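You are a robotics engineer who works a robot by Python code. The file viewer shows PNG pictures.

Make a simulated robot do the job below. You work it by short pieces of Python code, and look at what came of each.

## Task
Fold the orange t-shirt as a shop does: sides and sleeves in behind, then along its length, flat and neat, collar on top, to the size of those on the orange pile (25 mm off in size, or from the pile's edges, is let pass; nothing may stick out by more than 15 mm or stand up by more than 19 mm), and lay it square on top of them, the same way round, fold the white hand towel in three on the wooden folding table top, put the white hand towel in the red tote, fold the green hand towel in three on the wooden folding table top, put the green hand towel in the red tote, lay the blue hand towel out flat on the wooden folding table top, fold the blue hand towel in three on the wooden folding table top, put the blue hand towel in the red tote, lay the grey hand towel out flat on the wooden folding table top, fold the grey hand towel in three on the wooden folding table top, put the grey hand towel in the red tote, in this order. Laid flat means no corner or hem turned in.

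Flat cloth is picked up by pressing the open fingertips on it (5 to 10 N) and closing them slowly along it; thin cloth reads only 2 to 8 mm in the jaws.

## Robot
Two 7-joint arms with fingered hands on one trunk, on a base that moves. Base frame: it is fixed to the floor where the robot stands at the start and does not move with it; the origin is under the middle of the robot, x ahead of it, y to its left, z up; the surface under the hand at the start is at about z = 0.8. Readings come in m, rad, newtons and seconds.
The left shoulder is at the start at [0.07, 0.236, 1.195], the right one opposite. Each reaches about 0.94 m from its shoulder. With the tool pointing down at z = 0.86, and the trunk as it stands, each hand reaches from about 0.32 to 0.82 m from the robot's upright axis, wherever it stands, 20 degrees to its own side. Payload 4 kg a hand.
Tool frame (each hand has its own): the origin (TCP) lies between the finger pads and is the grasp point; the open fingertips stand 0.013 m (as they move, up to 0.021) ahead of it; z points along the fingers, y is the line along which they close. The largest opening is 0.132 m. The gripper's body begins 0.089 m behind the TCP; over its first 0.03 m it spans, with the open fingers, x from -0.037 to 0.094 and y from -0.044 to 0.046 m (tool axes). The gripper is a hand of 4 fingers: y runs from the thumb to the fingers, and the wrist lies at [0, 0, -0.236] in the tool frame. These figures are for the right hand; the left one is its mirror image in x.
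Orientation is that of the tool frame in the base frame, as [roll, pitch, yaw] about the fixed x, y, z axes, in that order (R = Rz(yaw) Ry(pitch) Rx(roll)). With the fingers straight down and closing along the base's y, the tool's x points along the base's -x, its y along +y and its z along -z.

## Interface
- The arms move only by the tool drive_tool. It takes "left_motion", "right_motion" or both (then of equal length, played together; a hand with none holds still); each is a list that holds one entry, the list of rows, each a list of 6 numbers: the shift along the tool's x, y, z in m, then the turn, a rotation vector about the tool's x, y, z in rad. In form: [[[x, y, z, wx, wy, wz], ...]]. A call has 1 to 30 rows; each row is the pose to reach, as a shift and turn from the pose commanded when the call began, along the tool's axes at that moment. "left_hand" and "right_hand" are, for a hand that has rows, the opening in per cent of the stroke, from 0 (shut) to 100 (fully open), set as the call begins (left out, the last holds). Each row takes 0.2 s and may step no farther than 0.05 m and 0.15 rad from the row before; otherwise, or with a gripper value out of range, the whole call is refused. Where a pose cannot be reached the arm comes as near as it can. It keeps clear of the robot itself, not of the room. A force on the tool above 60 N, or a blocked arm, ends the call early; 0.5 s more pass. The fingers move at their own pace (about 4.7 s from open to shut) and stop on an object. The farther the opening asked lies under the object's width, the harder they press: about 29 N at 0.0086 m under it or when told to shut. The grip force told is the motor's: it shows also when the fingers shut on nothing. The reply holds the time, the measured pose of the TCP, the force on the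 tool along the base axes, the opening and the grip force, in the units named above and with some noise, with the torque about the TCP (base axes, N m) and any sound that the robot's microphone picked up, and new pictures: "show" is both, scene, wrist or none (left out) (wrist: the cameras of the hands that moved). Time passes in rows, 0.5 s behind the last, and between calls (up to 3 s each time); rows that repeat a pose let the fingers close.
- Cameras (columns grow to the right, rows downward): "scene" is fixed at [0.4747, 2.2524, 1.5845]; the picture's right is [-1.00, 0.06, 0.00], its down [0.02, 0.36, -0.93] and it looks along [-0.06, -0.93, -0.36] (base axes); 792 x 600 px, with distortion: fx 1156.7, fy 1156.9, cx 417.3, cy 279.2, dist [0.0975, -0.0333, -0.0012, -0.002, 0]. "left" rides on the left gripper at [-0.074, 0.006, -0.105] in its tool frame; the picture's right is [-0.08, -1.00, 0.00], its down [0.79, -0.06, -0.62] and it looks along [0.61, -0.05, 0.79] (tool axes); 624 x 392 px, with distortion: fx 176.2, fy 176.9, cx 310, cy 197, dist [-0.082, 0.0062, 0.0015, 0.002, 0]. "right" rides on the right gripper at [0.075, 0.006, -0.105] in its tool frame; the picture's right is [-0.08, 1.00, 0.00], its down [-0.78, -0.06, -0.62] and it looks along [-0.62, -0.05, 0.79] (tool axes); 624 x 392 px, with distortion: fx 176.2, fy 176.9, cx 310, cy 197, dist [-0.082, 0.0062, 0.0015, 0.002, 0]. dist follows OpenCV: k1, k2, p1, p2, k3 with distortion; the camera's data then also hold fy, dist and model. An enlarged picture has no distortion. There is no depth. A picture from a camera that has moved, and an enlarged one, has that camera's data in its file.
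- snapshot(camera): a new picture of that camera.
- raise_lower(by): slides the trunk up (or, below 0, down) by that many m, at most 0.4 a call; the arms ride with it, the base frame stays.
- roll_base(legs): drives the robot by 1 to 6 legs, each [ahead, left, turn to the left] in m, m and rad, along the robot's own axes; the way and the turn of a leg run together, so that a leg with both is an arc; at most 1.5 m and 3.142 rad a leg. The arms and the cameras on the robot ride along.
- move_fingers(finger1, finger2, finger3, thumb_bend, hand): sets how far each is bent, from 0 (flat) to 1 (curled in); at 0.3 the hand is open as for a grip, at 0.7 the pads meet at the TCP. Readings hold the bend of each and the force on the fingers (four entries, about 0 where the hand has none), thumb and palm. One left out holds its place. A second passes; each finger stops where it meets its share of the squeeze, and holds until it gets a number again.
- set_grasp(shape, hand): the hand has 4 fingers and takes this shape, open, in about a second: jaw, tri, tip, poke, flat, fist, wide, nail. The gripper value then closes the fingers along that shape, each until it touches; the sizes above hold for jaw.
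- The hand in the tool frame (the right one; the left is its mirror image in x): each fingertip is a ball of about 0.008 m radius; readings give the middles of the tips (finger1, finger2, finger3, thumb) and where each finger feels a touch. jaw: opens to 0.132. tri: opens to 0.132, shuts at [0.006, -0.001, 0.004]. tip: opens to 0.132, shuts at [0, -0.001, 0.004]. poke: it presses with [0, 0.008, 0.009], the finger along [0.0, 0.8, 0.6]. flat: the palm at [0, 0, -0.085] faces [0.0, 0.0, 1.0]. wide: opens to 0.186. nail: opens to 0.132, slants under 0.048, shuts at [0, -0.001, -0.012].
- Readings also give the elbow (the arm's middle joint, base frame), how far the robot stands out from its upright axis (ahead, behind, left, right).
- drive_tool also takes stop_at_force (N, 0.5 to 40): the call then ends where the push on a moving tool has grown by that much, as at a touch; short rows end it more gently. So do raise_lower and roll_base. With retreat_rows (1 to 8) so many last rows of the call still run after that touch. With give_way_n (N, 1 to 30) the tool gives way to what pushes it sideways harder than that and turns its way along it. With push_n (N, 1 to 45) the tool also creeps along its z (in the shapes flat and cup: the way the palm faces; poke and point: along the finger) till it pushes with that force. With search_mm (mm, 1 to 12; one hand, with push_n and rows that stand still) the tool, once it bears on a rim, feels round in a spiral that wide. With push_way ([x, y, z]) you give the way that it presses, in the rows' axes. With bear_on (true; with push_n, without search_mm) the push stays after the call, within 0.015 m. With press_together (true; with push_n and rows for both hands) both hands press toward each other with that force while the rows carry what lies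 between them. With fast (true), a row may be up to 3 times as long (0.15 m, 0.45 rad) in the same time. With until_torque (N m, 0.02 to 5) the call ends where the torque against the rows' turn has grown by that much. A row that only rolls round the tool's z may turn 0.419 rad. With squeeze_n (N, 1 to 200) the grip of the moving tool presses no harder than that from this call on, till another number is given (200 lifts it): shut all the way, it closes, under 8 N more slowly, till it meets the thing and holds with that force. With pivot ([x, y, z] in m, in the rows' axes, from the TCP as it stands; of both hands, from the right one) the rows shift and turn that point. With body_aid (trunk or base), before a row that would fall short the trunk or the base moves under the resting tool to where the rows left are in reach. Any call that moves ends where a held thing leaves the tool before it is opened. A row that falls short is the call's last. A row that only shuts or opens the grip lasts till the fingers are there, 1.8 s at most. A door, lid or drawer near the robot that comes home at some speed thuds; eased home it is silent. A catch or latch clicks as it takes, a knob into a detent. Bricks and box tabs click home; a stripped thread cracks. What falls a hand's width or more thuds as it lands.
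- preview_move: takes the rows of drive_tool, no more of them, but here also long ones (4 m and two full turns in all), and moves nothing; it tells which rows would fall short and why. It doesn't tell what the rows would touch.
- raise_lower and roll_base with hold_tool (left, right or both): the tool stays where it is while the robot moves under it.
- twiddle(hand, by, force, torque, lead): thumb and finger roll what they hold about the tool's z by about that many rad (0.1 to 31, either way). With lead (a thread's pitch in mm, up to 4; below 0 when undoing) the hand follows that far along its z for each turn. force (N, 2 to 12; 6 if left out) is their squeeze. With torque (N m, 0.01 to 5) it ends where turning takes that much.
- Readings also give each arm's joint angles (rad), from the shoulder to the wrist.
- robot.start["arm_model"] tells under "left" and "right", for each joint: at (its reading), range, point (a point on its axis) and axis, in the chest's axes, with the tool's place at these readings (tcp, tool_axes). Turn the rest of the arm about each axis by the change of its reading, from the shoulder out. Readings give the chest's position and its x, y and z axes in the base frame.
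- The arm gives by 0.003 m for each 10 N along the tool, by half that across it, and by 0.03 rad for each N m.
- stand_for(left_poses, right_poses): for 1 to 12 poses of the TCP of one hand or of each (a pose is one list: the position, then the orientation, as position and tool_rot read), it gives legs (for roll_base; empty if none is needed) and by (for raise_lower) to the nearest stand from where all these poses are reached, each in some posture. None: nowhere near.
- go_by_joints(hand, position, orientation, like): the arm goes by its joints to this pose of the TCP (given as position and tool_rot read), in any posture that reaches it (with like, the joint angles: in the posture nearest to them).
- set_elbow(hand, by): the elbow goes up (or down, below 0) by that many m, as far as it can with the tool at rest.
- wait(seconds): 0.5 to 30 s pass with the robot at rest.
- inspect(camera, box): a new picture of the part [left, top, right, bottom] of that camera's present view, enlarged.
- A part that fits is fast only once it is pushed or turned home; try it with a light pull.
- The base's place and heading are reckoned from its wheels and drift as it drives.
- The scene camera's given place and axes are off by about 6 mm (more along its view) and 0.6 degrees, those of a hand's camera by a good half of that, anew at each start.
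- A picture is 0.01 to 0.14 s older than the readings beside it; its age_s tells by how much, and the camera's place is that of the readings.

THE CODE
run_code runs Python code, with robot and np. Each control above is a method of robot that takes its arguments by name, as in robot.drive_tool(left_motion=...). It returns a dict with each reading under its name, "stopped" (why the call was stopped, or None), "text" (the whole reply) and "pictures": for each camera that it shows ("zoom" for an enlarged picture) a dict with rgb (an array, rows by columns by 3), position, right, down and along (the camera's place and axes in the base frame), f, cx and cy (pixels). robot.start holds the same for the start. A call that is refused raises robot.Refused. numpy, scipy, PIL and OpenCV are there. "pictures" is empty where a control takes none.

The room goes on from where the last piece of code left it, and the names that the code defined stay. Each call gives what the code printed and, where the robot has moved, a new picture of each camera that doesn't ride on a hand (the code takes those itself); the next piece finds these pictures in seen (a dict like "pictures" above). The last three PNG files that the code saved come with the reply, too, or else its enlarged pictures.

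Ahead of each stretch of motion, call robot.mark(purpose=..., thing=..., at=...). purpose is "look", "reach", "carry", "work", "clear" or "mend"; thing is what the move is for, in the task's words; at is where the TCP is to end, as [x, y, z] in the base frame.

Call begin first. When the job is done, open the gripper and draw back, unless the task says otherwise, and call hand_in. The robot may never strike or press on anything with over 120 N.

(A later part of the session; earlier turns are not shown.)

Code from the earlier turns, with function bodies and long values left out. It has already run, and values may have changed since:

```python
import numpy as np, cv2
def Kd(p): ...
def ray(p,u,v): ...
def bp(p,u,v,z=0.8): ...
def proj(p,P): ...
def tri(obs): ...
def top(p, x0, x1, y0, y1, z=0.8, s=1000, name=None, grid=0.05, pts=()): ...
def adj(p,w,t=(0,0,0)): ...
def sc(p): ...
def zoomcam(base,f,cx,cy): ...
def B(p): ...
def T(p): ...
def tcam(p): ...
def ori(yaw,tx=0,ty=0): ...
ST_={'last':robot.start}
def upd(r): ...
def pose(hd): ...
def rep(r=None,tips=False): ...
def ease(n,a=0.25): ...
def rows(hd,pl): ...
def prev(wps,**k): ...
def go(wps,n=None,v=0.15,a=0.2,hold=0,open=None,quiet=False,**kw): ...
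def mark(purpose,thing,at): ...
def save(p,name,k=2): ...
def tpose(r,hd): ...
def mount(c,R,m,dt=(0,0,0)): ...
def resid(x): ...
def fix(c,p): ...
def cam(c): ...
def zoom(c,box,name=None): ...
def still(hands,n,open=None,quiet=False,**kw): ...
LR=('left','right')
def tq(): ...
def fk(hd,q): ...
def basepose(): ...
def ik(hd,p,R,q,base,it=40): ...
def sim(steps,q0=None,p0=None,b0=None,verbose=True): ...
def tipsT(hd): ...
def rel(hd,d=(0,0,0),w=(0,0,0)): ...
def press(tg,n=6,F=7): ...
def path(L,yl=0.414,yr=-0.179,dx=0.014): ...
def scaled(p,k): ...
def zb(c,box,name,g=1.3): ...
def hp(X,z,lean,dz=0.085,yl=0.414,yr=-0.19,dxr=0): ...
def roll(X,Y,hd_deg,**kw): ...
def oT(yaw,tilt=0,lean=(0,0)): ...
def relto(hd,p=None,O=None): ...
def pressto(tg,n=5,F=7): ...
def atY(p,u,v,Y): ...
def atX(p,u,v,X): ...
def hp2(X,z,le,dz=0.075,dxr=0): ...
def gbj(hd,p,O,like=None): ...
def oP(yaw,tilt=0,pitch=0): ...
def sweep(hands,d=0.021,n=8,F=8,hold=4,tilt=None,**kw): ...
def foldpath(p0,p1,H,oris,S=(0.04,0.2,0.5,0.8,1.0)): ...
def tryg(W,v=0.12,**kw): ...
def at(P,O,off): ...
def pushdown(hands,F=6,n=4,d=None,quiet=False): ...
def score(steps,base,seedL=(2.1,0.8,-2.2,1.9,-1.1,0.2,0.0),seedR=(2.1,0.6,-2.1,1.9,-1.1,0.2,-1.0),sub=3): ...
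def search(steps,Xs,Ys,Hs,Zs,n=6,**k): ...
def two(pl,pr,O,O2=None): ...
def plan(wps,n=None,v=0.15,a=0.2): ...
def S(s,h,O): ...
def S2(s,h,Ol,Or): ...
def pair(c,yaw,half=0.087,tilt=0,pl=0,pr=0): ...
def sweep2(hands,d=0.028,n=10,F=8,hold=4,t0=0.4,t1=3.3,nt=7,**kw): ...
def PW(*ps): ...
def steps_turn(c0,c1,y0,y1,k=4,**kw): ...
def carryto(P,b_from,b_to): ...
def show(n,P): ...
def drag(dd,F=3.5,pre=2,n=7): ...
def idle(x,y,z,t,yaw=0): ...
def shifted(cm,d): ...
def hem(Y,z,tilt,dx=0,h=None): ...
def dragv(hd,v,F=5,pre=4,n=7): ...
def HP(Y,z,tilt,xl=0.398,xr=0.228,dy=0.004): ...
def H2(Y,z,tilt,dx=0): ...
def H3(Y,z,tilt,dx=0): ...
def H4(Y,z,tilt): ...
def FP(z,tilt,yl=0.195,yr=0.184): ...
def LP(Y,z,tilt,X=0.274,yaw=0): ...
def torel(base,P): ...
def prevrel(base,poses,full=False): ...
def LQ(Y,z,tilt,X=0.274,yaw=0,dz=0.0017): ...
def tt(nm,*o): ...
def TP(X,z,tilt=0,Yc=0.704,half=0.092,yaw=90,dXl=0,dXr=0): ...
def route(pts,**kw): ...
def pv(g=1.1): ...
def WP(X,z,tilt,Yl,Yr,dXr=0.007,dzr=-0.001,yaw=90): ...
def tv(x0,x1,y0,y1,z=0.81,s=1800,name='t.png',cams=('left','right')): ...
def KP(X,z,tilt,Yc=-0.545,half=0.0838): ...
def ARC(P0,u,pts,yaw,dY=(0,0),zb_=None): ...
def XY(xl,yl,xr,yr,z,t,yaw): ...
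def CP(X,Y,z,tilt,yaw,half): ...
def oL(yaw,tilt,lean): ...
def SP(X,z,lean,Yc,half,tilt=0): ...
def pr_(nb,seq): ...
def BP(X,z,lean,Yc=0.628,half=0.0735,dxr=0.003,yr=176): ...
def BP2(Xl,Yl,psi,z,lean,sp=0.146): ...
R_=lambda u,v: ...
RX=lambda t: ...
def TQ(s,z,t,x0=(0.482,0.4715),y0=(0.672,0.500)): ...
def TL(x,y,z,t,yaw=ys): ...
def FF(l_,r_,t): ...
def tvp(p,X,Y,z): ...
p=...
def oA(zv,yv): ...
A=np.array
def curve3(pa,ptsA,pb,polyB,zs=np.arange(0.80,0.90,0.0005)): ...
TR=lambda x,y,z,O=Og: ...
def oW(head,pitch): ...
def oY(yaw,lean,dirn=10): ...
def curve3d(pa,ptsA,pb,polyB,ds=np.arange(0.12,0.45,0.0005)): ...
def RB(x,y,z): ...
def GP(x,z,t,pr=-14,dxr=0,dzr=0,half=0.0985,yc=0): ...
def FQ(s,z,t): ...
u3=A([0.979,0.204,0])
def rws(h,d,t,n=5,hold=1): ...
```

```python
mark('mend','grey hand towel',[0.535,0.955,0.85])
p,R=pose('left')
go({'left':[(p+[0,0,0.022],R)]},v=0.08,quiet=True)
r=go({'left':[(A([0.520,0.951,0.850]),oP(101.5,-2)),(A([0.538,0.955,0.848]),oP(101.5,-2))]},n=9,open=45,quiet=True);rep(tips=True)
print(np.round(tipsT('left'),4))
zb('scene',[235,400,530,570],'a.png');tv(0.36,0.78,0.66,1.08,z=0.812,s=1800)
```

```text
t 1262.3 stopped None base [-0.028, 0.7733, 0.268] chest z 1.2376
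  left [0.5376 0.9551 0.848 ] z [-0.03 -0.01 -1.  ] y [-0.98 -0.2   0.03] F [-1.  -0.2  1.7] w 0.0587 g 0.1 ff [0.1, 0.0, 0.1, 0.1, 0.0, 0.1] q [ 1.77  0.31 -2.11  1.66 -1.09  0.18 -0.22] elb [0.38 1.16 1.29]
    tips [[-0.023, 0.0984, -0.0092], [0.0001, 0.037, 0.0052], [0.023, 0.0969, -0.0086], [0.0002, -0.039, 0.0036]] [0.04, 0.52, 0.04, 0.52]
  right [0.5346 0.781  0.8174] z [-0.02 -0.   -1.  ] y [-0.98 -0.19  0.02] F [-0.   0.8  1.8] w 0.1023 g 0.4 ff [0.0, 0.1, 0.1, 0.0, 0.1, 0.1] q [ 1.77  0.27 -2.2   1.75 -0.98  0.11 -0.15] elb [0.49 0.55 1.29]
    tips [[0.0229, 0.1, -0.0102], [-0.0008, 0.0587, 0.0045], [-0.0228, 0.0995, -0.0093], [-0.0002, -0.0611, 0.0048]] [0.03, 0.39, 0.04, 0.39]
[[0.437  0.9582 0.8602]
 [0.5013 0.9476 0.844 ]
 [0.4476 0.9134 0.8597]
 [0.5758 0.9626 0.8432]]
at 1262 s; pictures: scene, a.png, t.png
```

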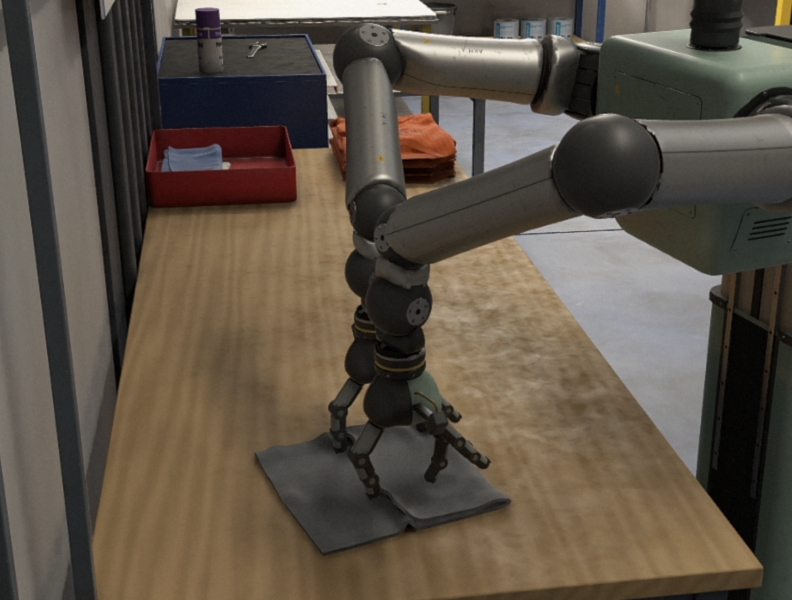

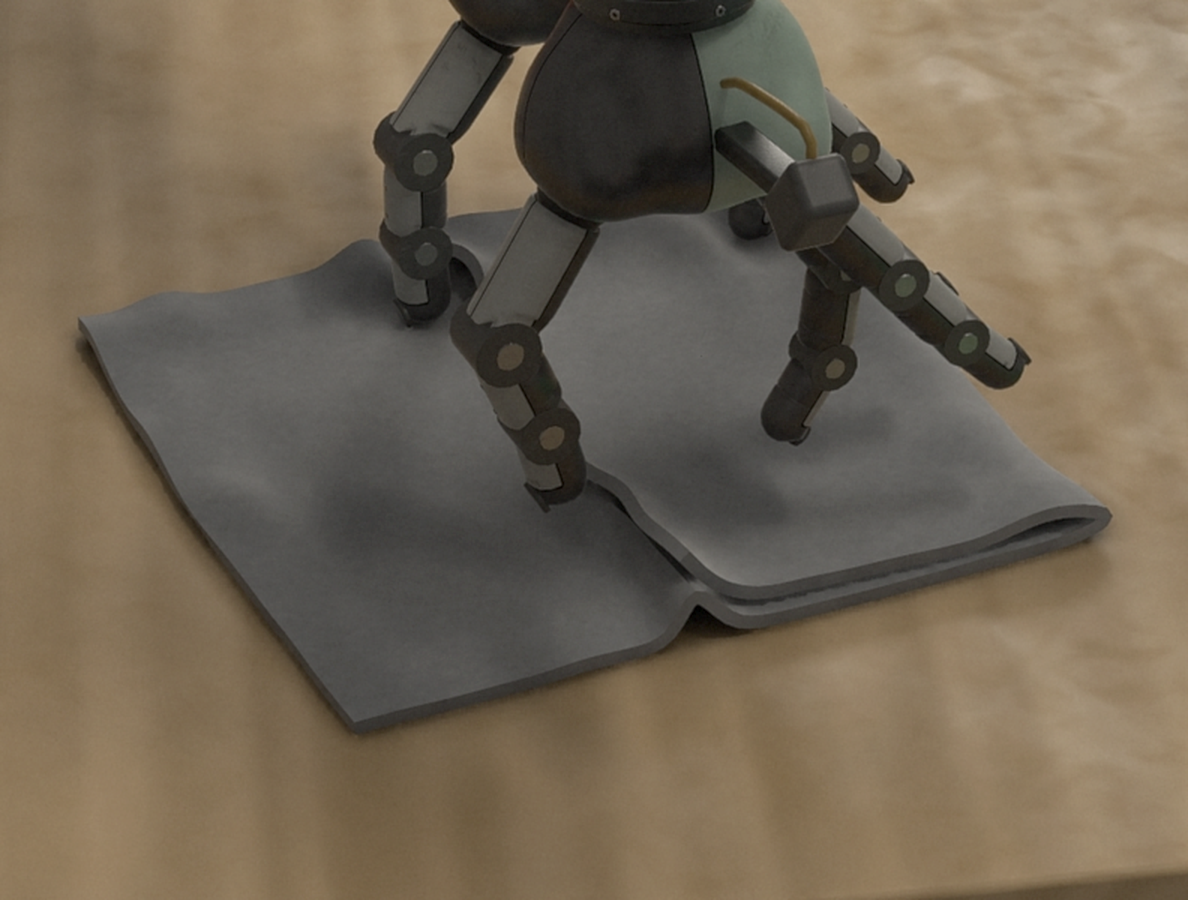

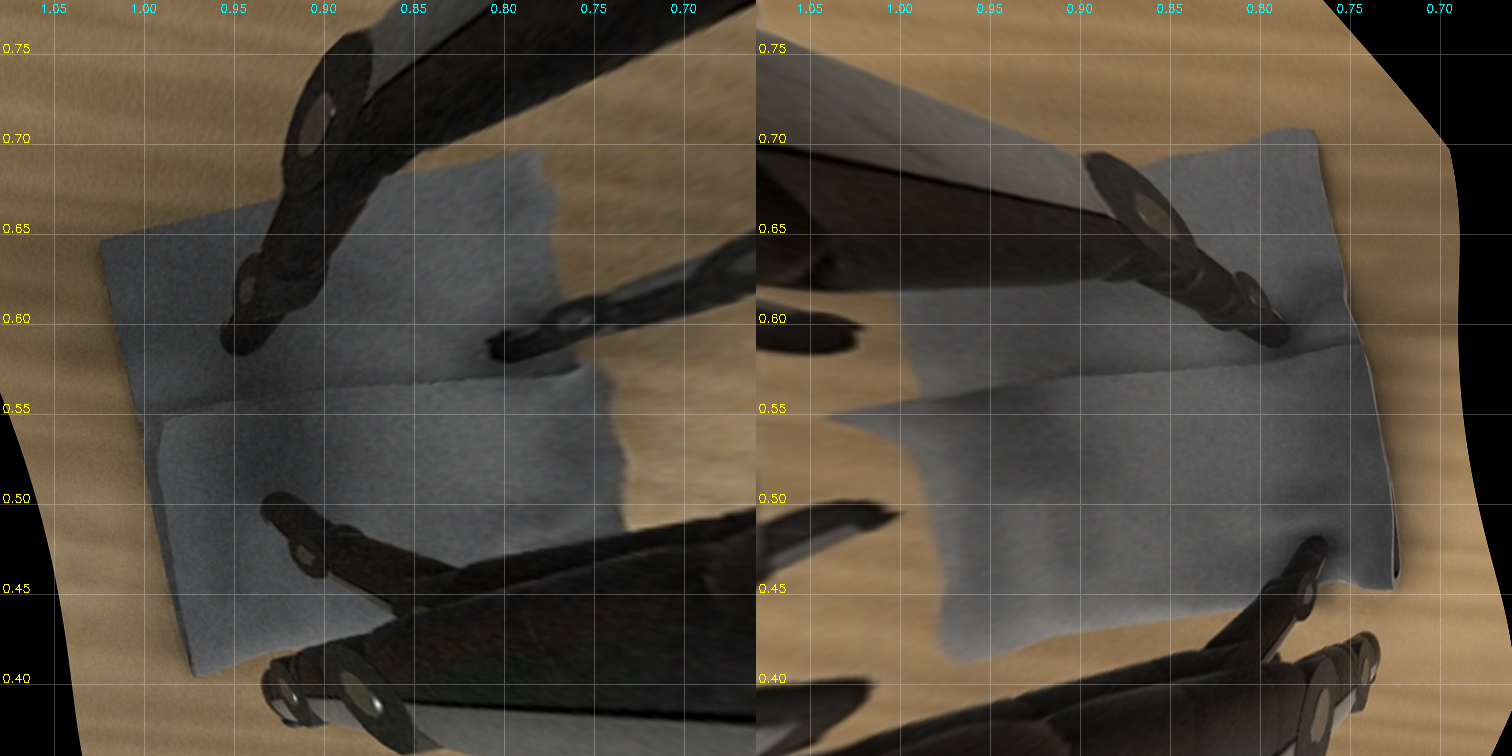

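```python
O=oP(101.5,-2.4)
P=A([0.576,0.963,0])-u3*0.050;P[2]=0.8215
mark('mend','grey hand towel',P)
tryg({'left':[(P+[0.003,0,0.014],O),(P,O)]},n=5,open=62,quiet=True)
pressto({'left':(None,O)},4,5.0);rep(tips=True)
for h in LR: print(h,np.round(tipsT(h)[[1,3]],4))
zb('scene',[235,400,530,570],'a.png')
```

```text
t 1264.8 stopped None base [-0.028, 0.7733, 0.268] chest z 1.2376
  left [0.5269 0.9528 0.8204] z [-0.05 -0.01 -1.  ] y [-0.98 -0.2   0.05] F [-0.7 -0.3  3.2] w 0.081 g 0.1 ff [0.0, 0.0, 0.0, 0.1, 0.0, 0.1] q [ 1.72  0.3  -2.12  1.64 -1.07  0.15 -0.22] elb [0.39 1.15 1.27]
  right [0.5346 0.7809 0.8174] z [-0.02 -0.   -1.  ] y [-0.98 -0.19  0.02] F [0.1 0.9 1.8] w 0.1023 g 0.7 ff [0.1, 0.1, 0.1, 0.1, 0.1, 0.1] q [ 1.77  0.27 -2.2   1.75 -0.98  0.11 -0.15] elb [0.49 0.55 1.29]
   left tool torque [ 0.21  0.03 -0.02] tool F [ 0.2  0.9 -3.2]
   right tool torque [0.08 0.07 0.  ] tool F [-0.9 -0.2 -1.8]
t 1264.8 stopped None base [-0.028, 0.7733, 0.268] chest z 1.2376
  left [0.5269 0.9528 0.8204] z [-0.05 -0.01 -1.  ] y [-0.98 -0.2   0.05] F [-0.7 -0.3  3.2] w 0.081 g 0.1 ff [0.0, 0.0, 0.0, 0.1, 0.0, 0.1] q [ 1.72  0.3  -2.12  1.64 -1.07  0.15 -0.22] elb [0.39 1.15 1.27]
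    tips [[-0.023, 0.0984, -0.0092], [0.0001, 0.0491, 0.0042], [0.023, 0.1011, -0.0114], [0.0001, -0.0505, 0.0044]] [0.04, 0.45, 0.02, 0.45]
  right [0.5346 0.7809 0.8174] z [-0.02 -0.   -1.  ] y [-0.98 -0.19  0.02] F [0.1 0.9 1.8] w 0.1023 g 0.7 ff [0.1, 0.1, 0.1, 0.1, 0.1, 0.1] q [ 1.77  0.27 -2.2   1.75 -0.98  0.11 -0.15] elb [0.49 0.55 1.29]
    tips [[0.0229, 0.1, -0.0102], [-0.0008, 0.0587, 0.0045], [-0.0228, 0.0995, -0.0093], [-0.0002, -0.0611, 0.0048]] [0.03, 0.39, 0.04, 0.39]
left [[0.4786 0.9429 0.8186]
 [0.5761 0.9627 0.8136]]
right [[0.4768 0.7702 0.8143]
 [0.5943 0.793  0.8111]]
at 1265 s; pictures: scene, a.png
```

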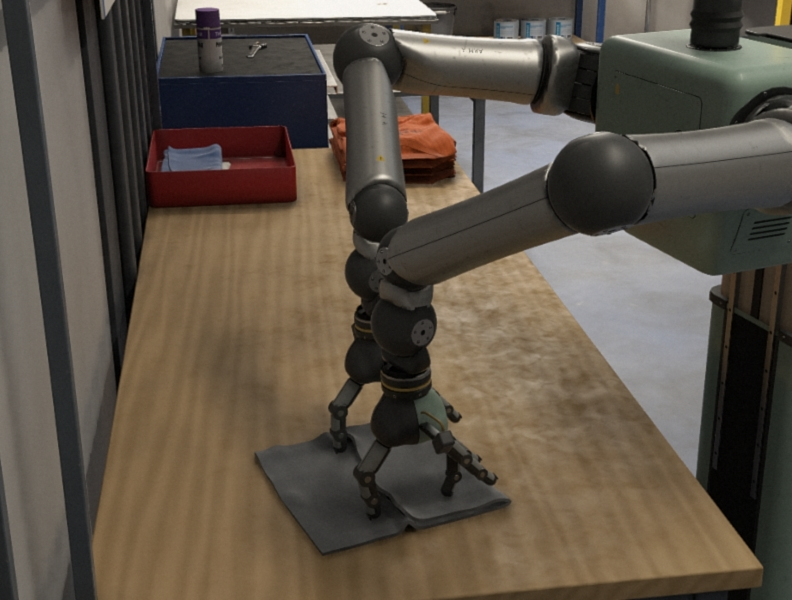

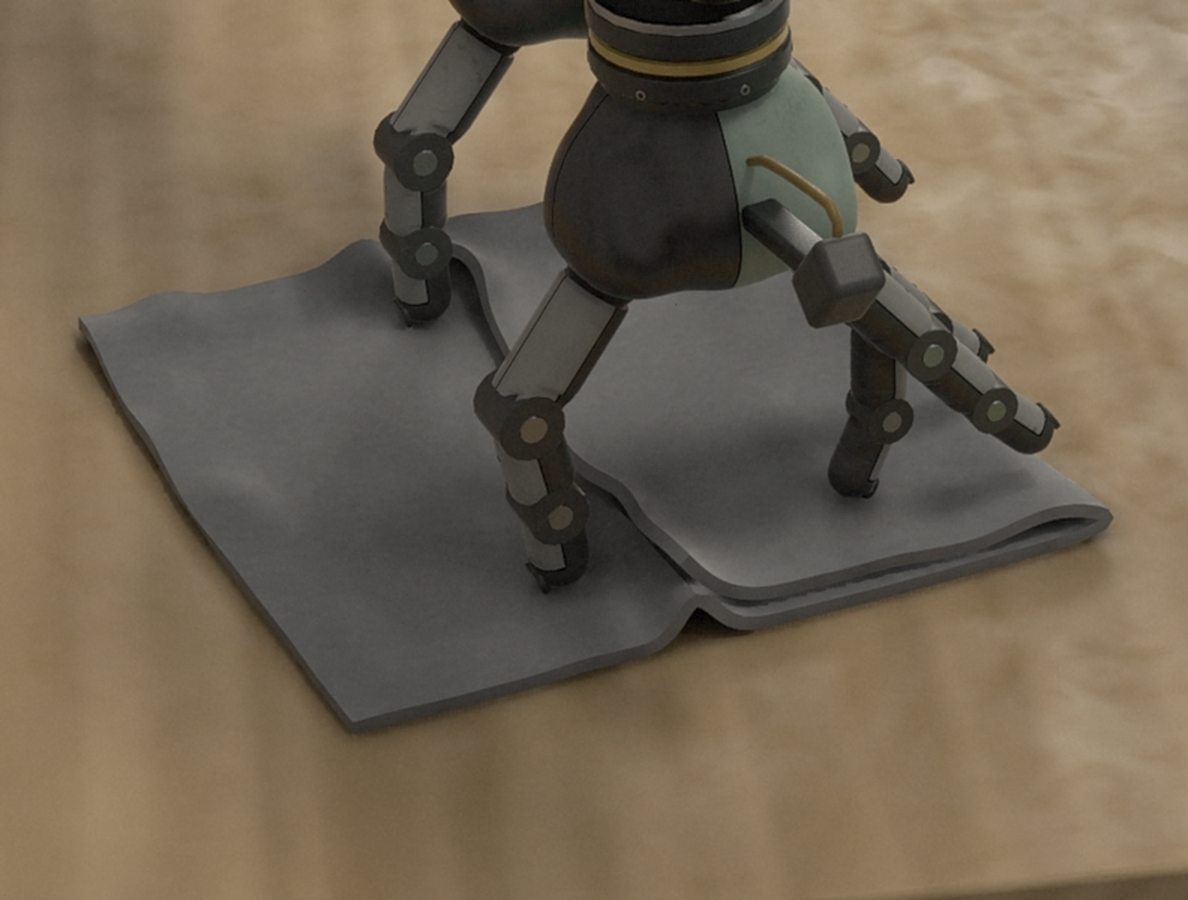

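```python
r=upd(robot.drive_tool(left_motion=[[[0,0,0.0010,float(np.radians(1.4)),0,0]]*3],push_n=5.0));rep();tq();print(np.round(tipsT('left')[[1,3]],4))
r=upd(robot.move_fingers(hand='left',finger2=0.31));rep(tips=True);tq();print(np.round(tipsT('left')[[1,3]],4))
zb('scene',[235,400,530,570],'a.png');tv(0.36,0.78,0.66,1.08,z=0.812,s=1800)
```

```text
t 1265.7 stopped None base [-0.028, 0.7733, 0.268] chest z 1.2376
  left [0.527  0.9528 0.8199] z [-0.03 -0.   -1.  ] y [-0.98 -0.2   0.03] F [-0.6  0.4  5. ] w 0.0823 g 0.1 ff [0.0, 0.0, 0.0, 0.0, 0.0, 0.0] q [ 1.72  0.31 -2.12  1.66 -1.06  0.12 -0.21] elb [0.39 1.16 1.27]
  right [0.5346 0.781  0.8174] z [-0.02 -0.   -1.  ] y [-0.98 -0.19  0.02] F [-0.   0.9  1.8] w 0.1023 g 0.7 ff [0.1, 0.0, 0.0, 0.0, 0.0, 0.0] q [ 1.77  0.27 -2.2   1.75 -0.98  0.11 -0.15] elb [0.49 0.55 1.29]
   left tool torque [ 0.1  -0.06 -0.  ] tool F [-0.5  0.6 -5. ]
   right tool torque [0.09 0.09 0.01] tool F [-0.9 -0.1 -1.8]
[[0.4788 0.9429 0.8171]
 [0.5764 0.9627 0.8141]]
t 1267.0 stopped None base [-0.028, 0.7733, 0.268] chest z 1.2376
  left [0.5274 0.9526 0.82  ] z [-0.03 -0.   -1.  ] y [-0.98 -0.2   0.03] F [ 0.5 -0.   5.1] w 0.1344 g 0.0 ff [0.0, 0.1, 0.0, 0.0, 0.0, 0.0] q [ 1.72  0.3  -2.12  1.66 -1.06  0.12 -0.21] elb [0.39 1.16 1.27]
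    tips [[-0.0223, 0.0975, -0.0075], [-0.0007, 0.0652, 0.007], [0.023, 0.1011, -0.0114], [0.0001, -0.0505, 0.0044]] [0.06, 0.35, 0.02, 0.43]
  right [0.5346 0.7809 0.8174] z [-0.02 -0.   -1.  ] y [-0.98 -0.19  0.02] F [-0.1  0.9  1.7] w 0.1023 g 0.5 ff [0.0, 0.0, 0.1, 0.0, 0.0, 0.0] q [ 1.77  0.27 -2.2   1.75 -0.98  0.11 -0.15] elb [0.49 0.55 1.29]
    tips [[0.0229, 0.1, -0.0102], [-0.0008, 0.0587, 0.0045], [-0.0228, 0.0995, -0.0093], [-0.0002, -0.0611, 0.0048]] [0.03, 0.39, 0.04, 0.39]
   left tool torque [ 0.04 -0.04 -0.03] tool F [ 0.1 -0.3 -5.1]
   right tool torque [0.1  0.09 0.  ] tool F [-0.9 -0.  -1.7]
[[0.4632 0.9403 0.8148]
 [0.5768 0.9626 0.8142]]
at 1267 s; pictures: scene, a.png, t.png
```

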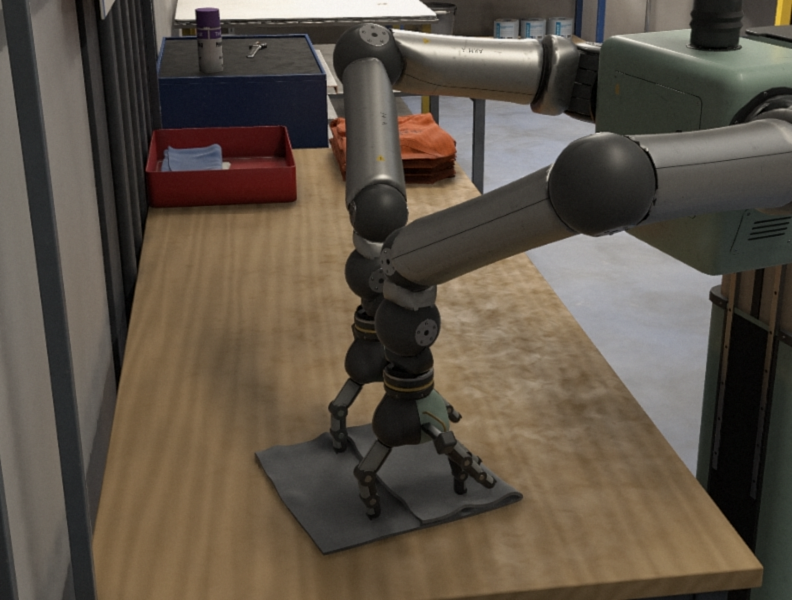

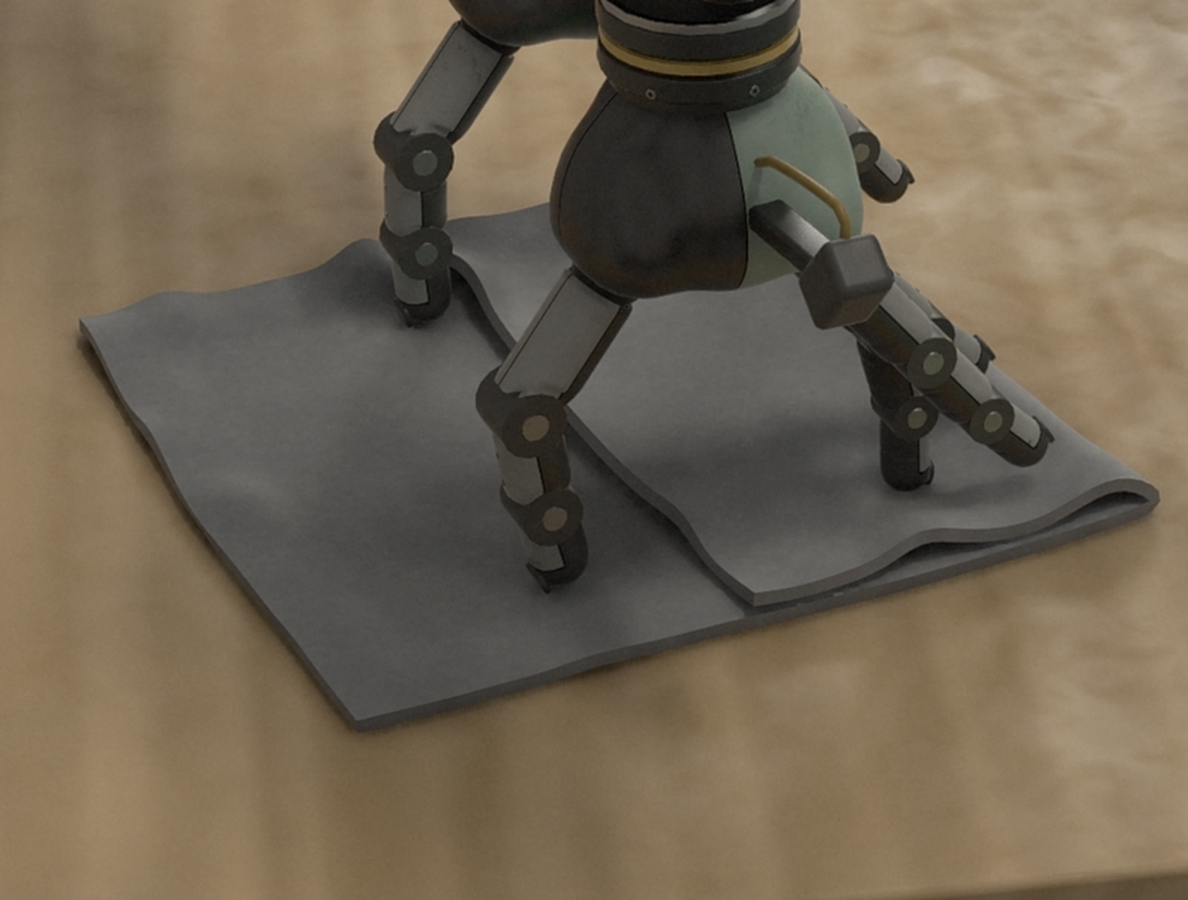

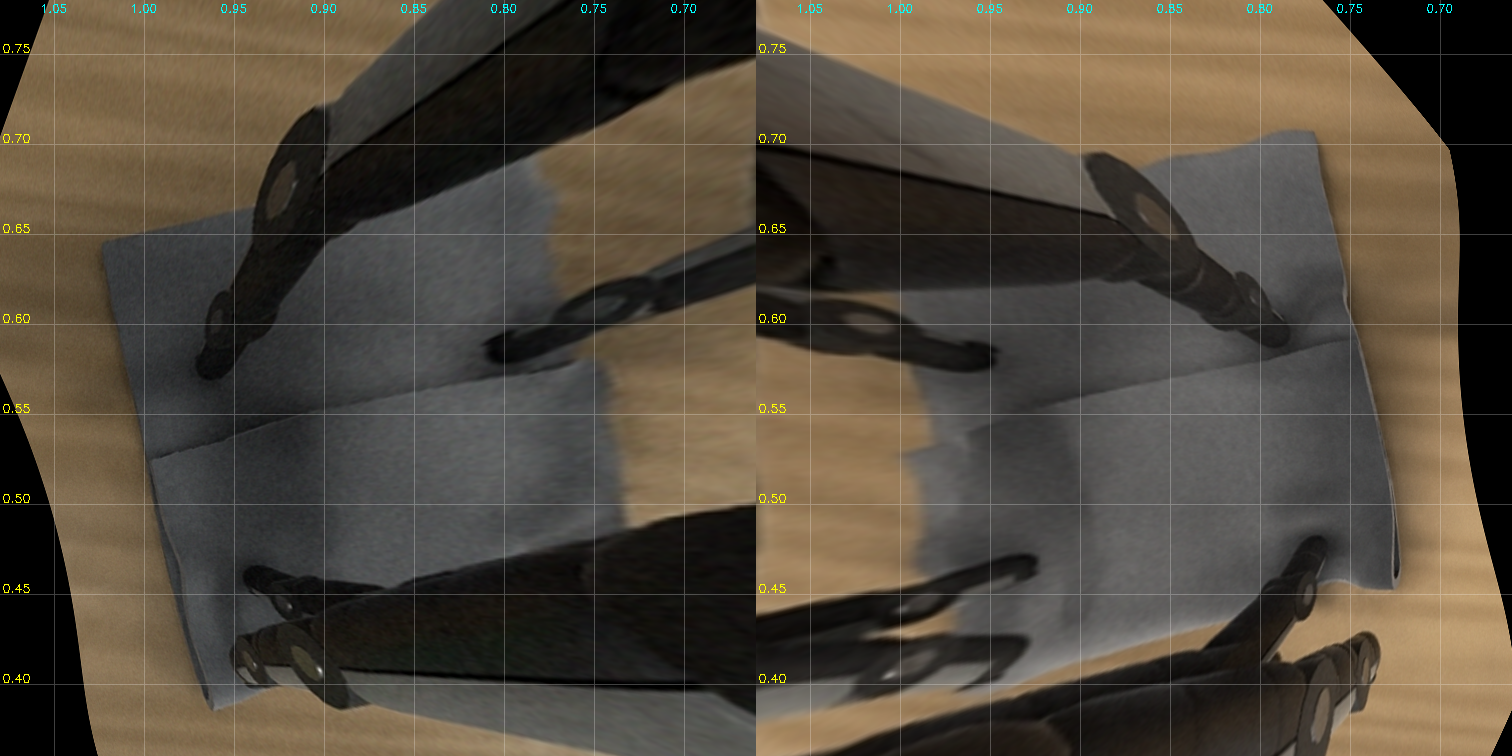

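```python
mark('mend','grey hand towel',pose('right')[0])
r=upd(robot.move_fingers(hand='right',finger2=0.29));rep(tips=True);tq();print(np.round(tipsT('right')[[1,3]],4))
zb('scene',[235,400,530,570],'a.png');tv(0.36,0.78,0.66,1.08,z=0.812,s=1800)
```

```text
t 1268.5 stopped None base [-0.028, 0.7733, 0.268] chest z 1.2376
  left [0.5272 0.9527 0.8197] z [-0.03 -0.   -1.  ] y [-0.98 -0.2   0.03] F [ 0.1 -0.6  4.6] w 0.1349 g 0.0 ff [0.0, 0.0, 0.0, 0.0, 0.0, 0.0] q [ 1.72  0.31 -2.12  1.66 -1.06  0.12 -0.21] elb [0.39 1.16 1.27]
    tips [[-0.0223, 0.0975, -0.0075], [0.0, 0.0697, 0.006], [0.023, 0.1011, -0.0114], [0.0001, -0.0505, 0.0044]] [0.06, 0.32, 0.01, 0.42]
  right [0.5347 0.7809 0.8174] z [-0.02 -0.   -1.  ] y [-0.98 -0.19  0.02] F [0.4 0.7 1.5] w 0.1485 g 0.1 ff [0.0, 0.0, 0.0, 0.0, 0.0, 0.1] q [ 1.77  0.27 -2.2   1.75 -0.98  0.11 -0.15] elb [0.49 0.55 1.29]
    tips [[0.0229, 0.1, -0.0102], [-0.0001, 0.0752, 0.0053], [-0.0228, 0.0995, -0.0093], [-0.0002, -0.0611, 0.0048]] [0.03, 0.29, 0.04, 0.37]
   left tool torque [ 0.11 -0.06 -0.03] tool F [ 0.6  0.1 -4.6]
   right tool torque [0.13 0.08 0.  ] tool F [-0.6 -0.5 -1.5]
[[0.4608 0.7663 0.8138]
 [0.5945 0.7929 0.8112]]
at 1269 s; pictures: scene, a.png, t.png
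```

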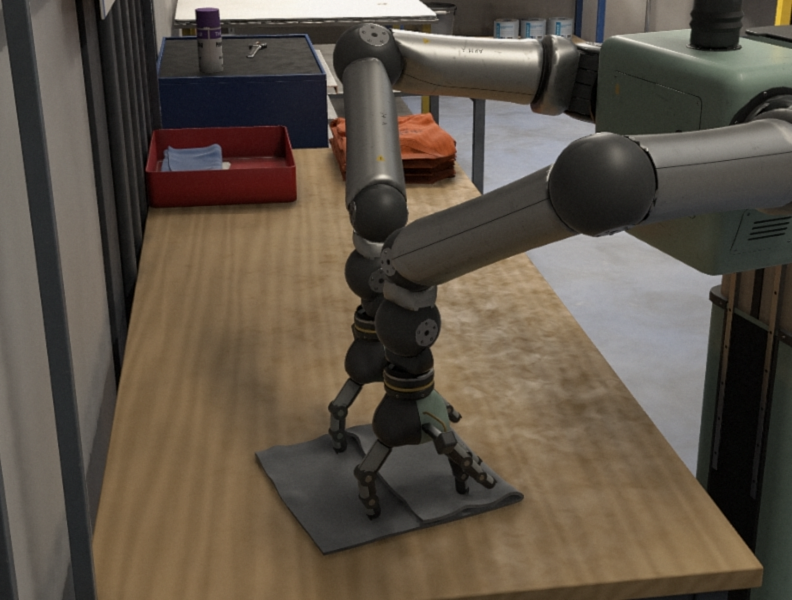

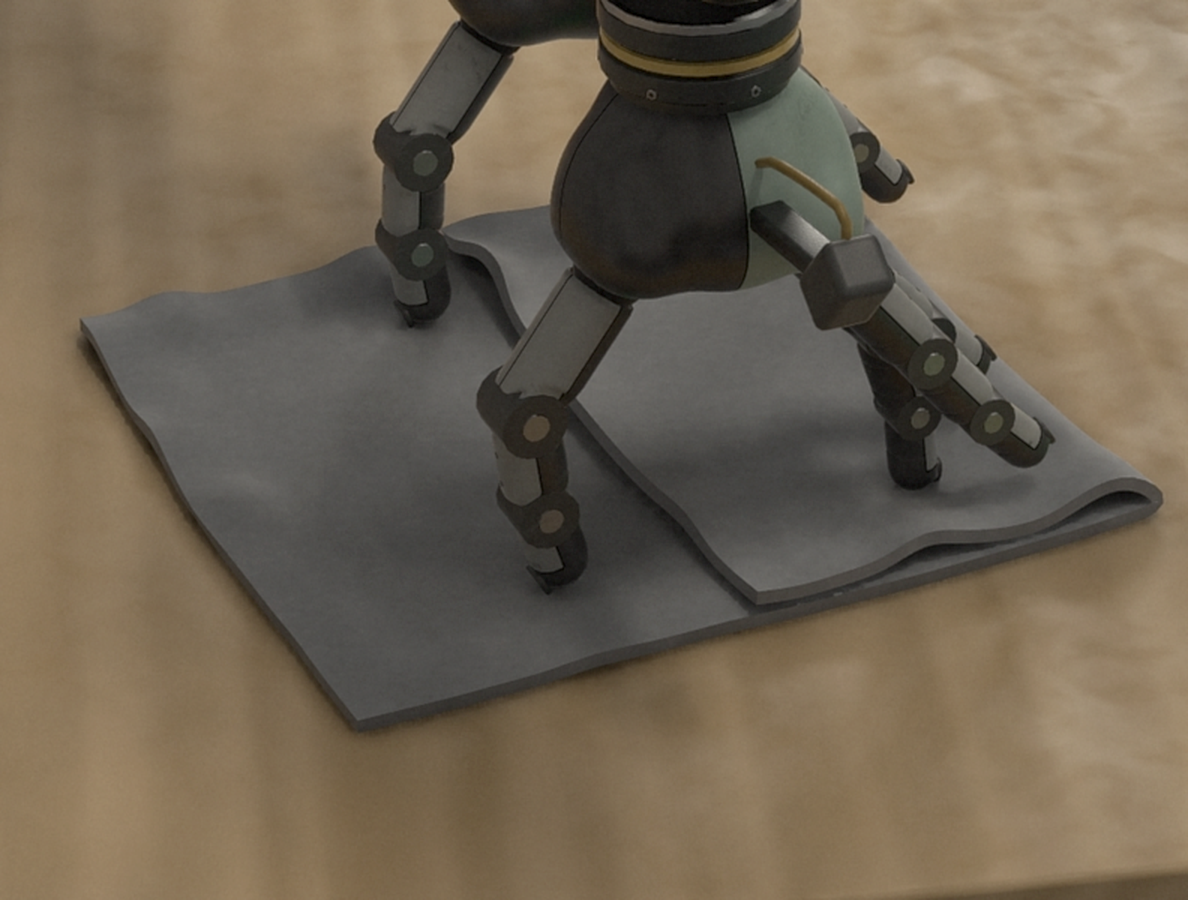

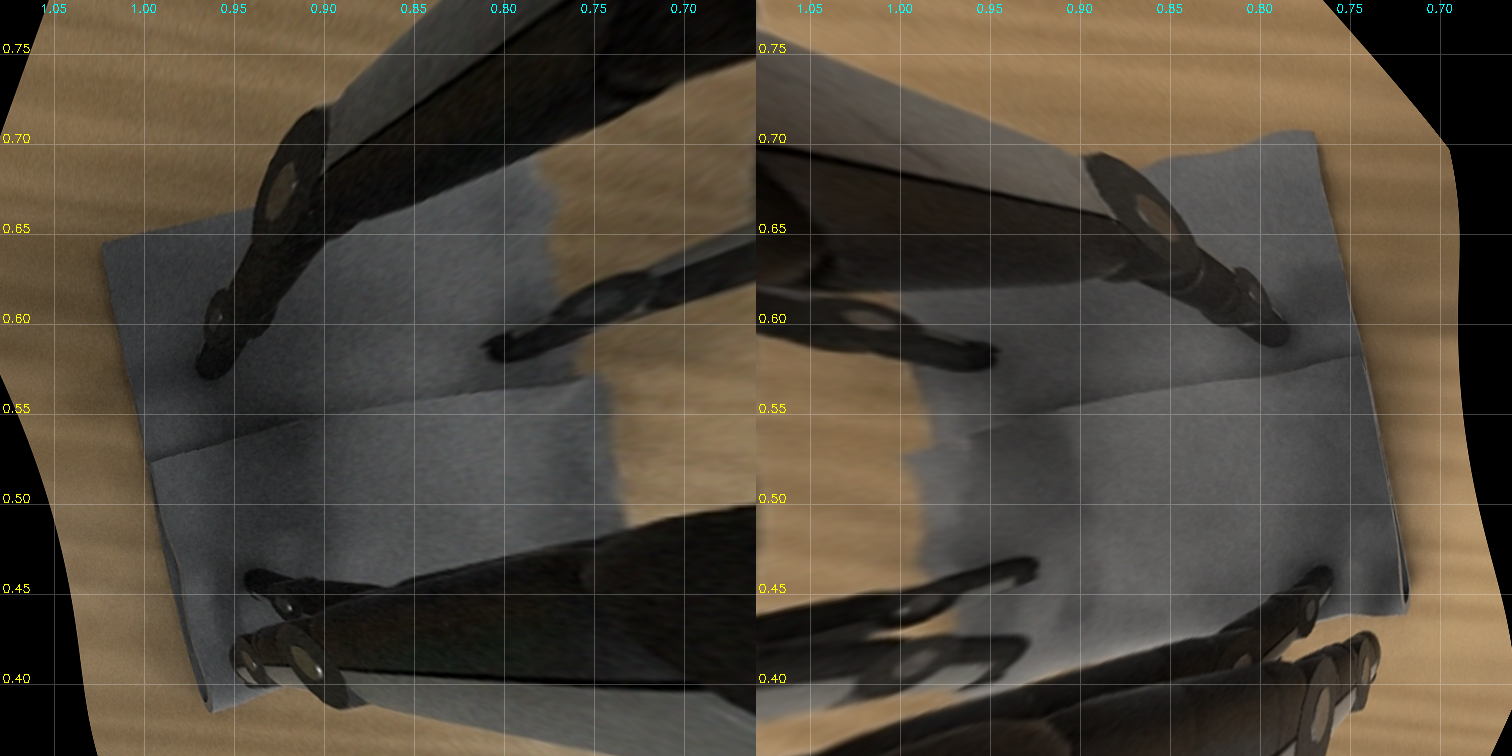

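```python
yg=103.2;u3=A([np.cos(np.radians(13.2)),np.sin(np.radians(13.2)),0])
mark('reach','grey hand towel',[0.656,0.89,0.821])
go({h:[(pose(h)[0]+[0.002,0,0.022],pose(h)[1])] for h in LR},v=0.10,quiet=True)
Og={'left':oP(yg,-3),'right':oP(yg,-2.6)}
Pg={'left':A([0.633,0.977,0.821]),'right':A([0.679,0.804,0.8195])}
tryg({h:[(0.5*(pose(h)[0]+Pg[h])*[1,1,0]+[0,0,0.858],Og[h]),(Pg[h]+[0,0,0.020],Og[h])] for h in LR},n=11,open=40,quiet=True);rep(tips=True)
for h in LR: print(h,np.round(tipsT(h)[[1,3]],4))
zb('scene',[235,400,530,570],'a.png');tv(0.36,0.78,0.66,1.08,z=0.810,s=1800)
```

```text
t 1272.1 stopped None base [-0.028, 0.7733, 0.268] chest z 1.2381
  left [0.6335 0.977  0.8407] z [-0.05 -0.01 -1.  ] y [-0.97 -0.23  0.05] F [-0.9 -0.3  1.5] w 0.0524 g 0.1 ff [0.0, 0.0, 0.1, 0.0, 0.0, 0.0] q [ 1.7   0.14 -2.17  1.14 -1.1   0.4  -0.48] elb [0.4  1.1  1.27]
    tips [[-0.0222, 0.0977, -0.0076], [0.0004, 0.0337, 0.0055], [0.0229, 0.1006, -0.01], [0.0001, -0.0359, 0.0043]] [0.05, 0.54, 0.02, 0.54]
  right [0.6789 0.8042 0.84  ] z [-0.04 -0.01 -1.  ] y [-0.97 -0.23  0.04] F [-0.4  0.3 -0.3] w 0.0526 g 0.0 ff [0.1, 0.0, 0.0, 0.1, 0.1, 0.0] q [ 1.71  0.06 -2.25  1.05 -1.06  0.47 -0.57] elb [0.49 0.62 1.27]
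    tips [[0.0237, 0.0968, -0.0085], [0.0002, 0.0346, 0.0045], [-0.0227, 0.1013, -0.0113], [0.0002, -0.0358, 0.0032]] [0.05, 0.54, 0.02, 0.54]
left [[0.6005 0.969  0.8369]
 [0.6682 0.985  0.8346]]
right [[0.6452 0.7959 0.8369]
 [0.7136 0.8123 0.8353]]
at 1272 s; pictures: scene, a.png, t.png
```

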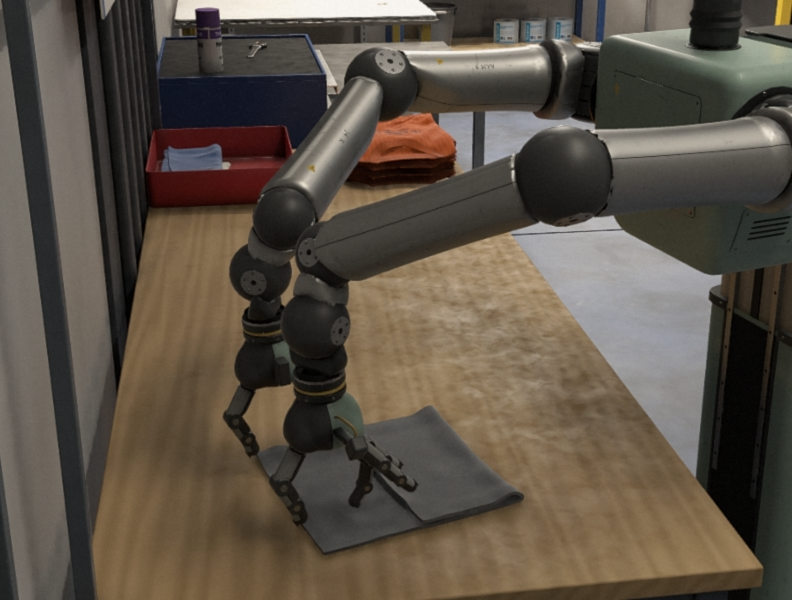

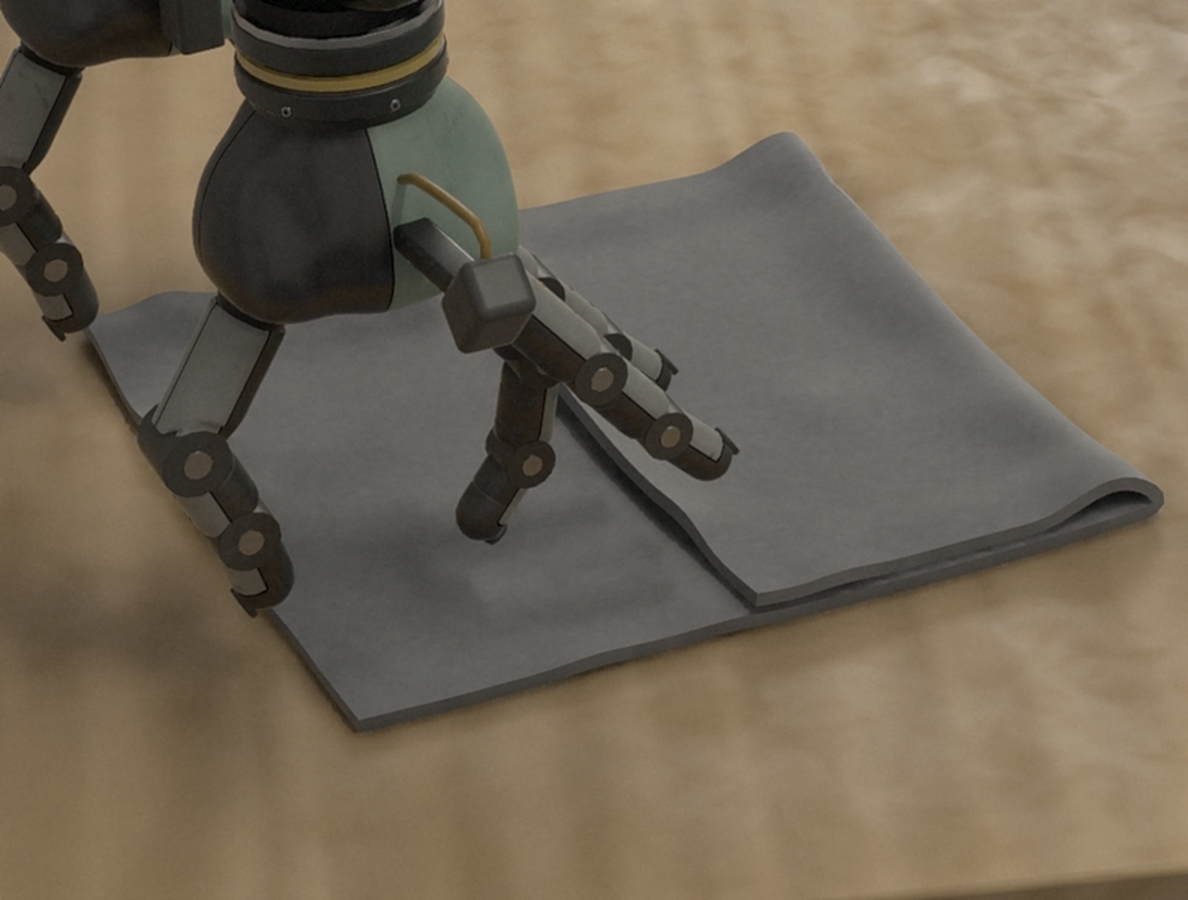

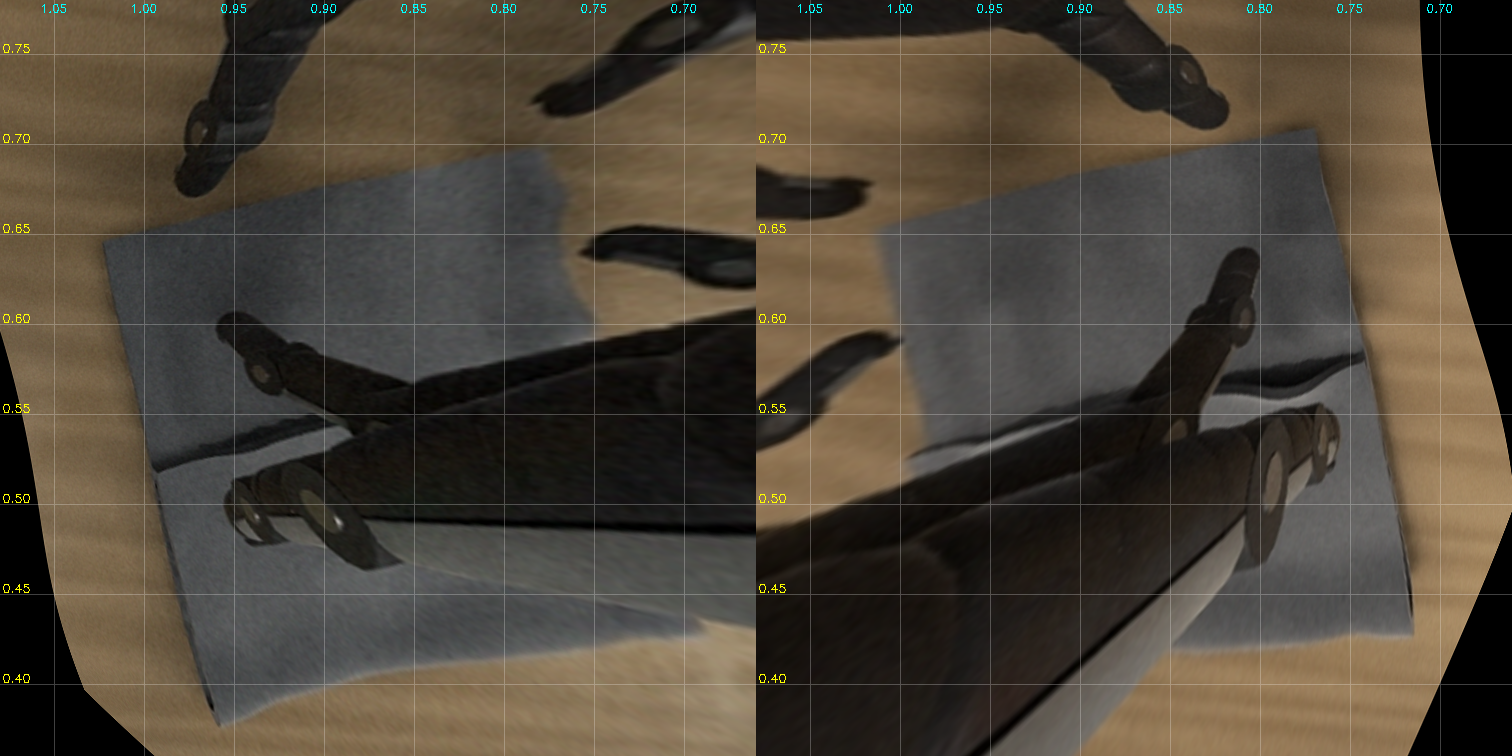

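```python
tryg({h:[(Pg[h],Og[h])] for h in LR},n=3,quiet=True)
pressto({h:(None,Og[h]) for h in LR},5,7)
for h in LR: print(h,np.round(tipsT(h)[[1,3]],4))
```

```text
t 1275.1 stopped None base [-0.028, 0.7733, 0.268] chest z 1.2375
  left [0.6325 0.9772 0.8174] z [-0.05 -0.01 -1.  ] y [-0.97 -0.23  0.06] F [-1.1 -0.6  6.2] w 0.0524 g 0.0 ff [0.0, 0.0, 0.0, 0.0, 3.2, 0.1] q [ 1.66  0.12 -2.19  1.09 -1.08  0.39 -0.48] elb [0.41 1.1  1.25]
  right [0.6788 0.8044 0.8159] z [-0.04 -0.01 -1.  ] y [-0.97 -0.22  0.04] F [-1.6  0.3  6.6] w 0.0521 g 0.0 ff [0.0, 0.1, 0.0, 0.0, 5.7, 0.0] q [ 1.64  0.05 -2.21  0.99 -1.08  0.42 -0.61] elb [0.49 0.62 1.24]
   left tool torque [ 0.29 -0.09 -0.02] tool F [ 0.3  1.5 -6.1]
   right tool torque [0.24 0.08 0.01] tool F [-0.7  1.7 -6.5]
left [[0.5996 0.9689 0.8138]
 [0.6671 0.9855 0.8111]]
right [[0.645  0.7964 0.8127]
 [0.7127 0.8118 0.8125]]
at 1275 s; pictures: scene
```

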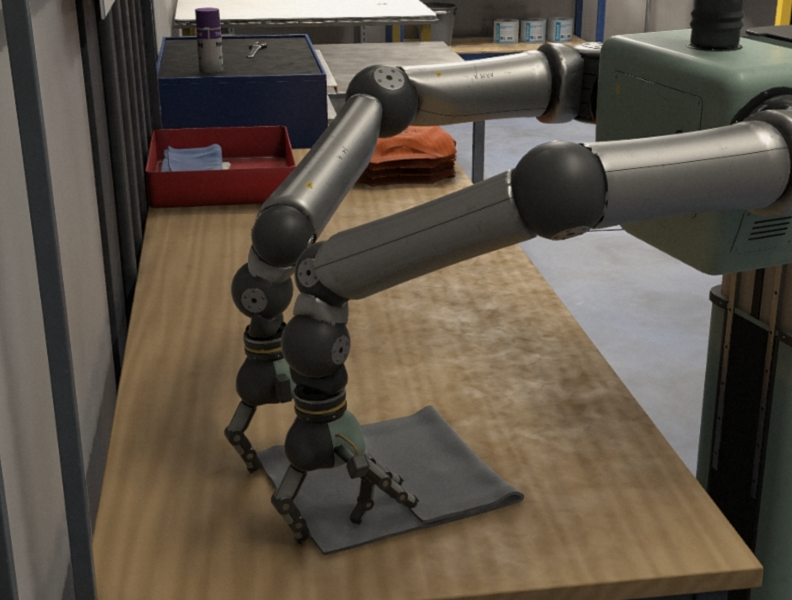

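```python
sweep2(LR,d=-0.027,n=10,F=7,hold=4,t0=-0.3,t1=-2.4)
zb('scene',[235,400,530,570],'a.png');pv(1.5)
```

```text
t 1278.4 stopped None base [-0.028, 0.7733, 0.268] chest z 1.2374
  left [0.6063 0.9707 0.818 ] z [-0.09 -0.02 -1.  ] y [-0.97 -0.23  0.1 ] F [-0.2 -0.7  4.8] w 0.0 g 29.0 ff [0.1, 0.0, 0.0, 0.0, 0.0, 0.0] q [ 1.66  0.16 -2.16  1.19 -1.1   0.37 -0.45] elb [0.4  1.11 1.25]
    tips [[-0.0227, 0.0883, -0.0007], [0.0002, 0.0052, 0.006], [0.0227, 0.0892, -0.0023], [0.0005, -0.0129, 0.0042]] [0.15, 0.71, 0.15, 0.68]
  right [0.6518 0.7978 0.8153] z [-0.09 -0.02 -1.  ] y [-0.97 -0.23  0.09] F [-0.7  0.6  7.1] w 0.0037 g 29.0 ff [0.1, 0.0, 0.1, 0.0, 0.1, 0.1] q [ 1.65  0.1  -2.18  1.09 -1.1   0.41 -0.59] elb [0.49 0.61 1.25]
    tips [[0.0232, 0.0882, -0.0021], [0.0001, 0.0054, 0.0052], [-0.0228, 0.0865, -0.0013], [-0.0004, -0.0155, 0.0031]] [0.16, 0.72, 0.17, 0.66]
at 1278 s; pictures: scene, a.png, lr.png
```

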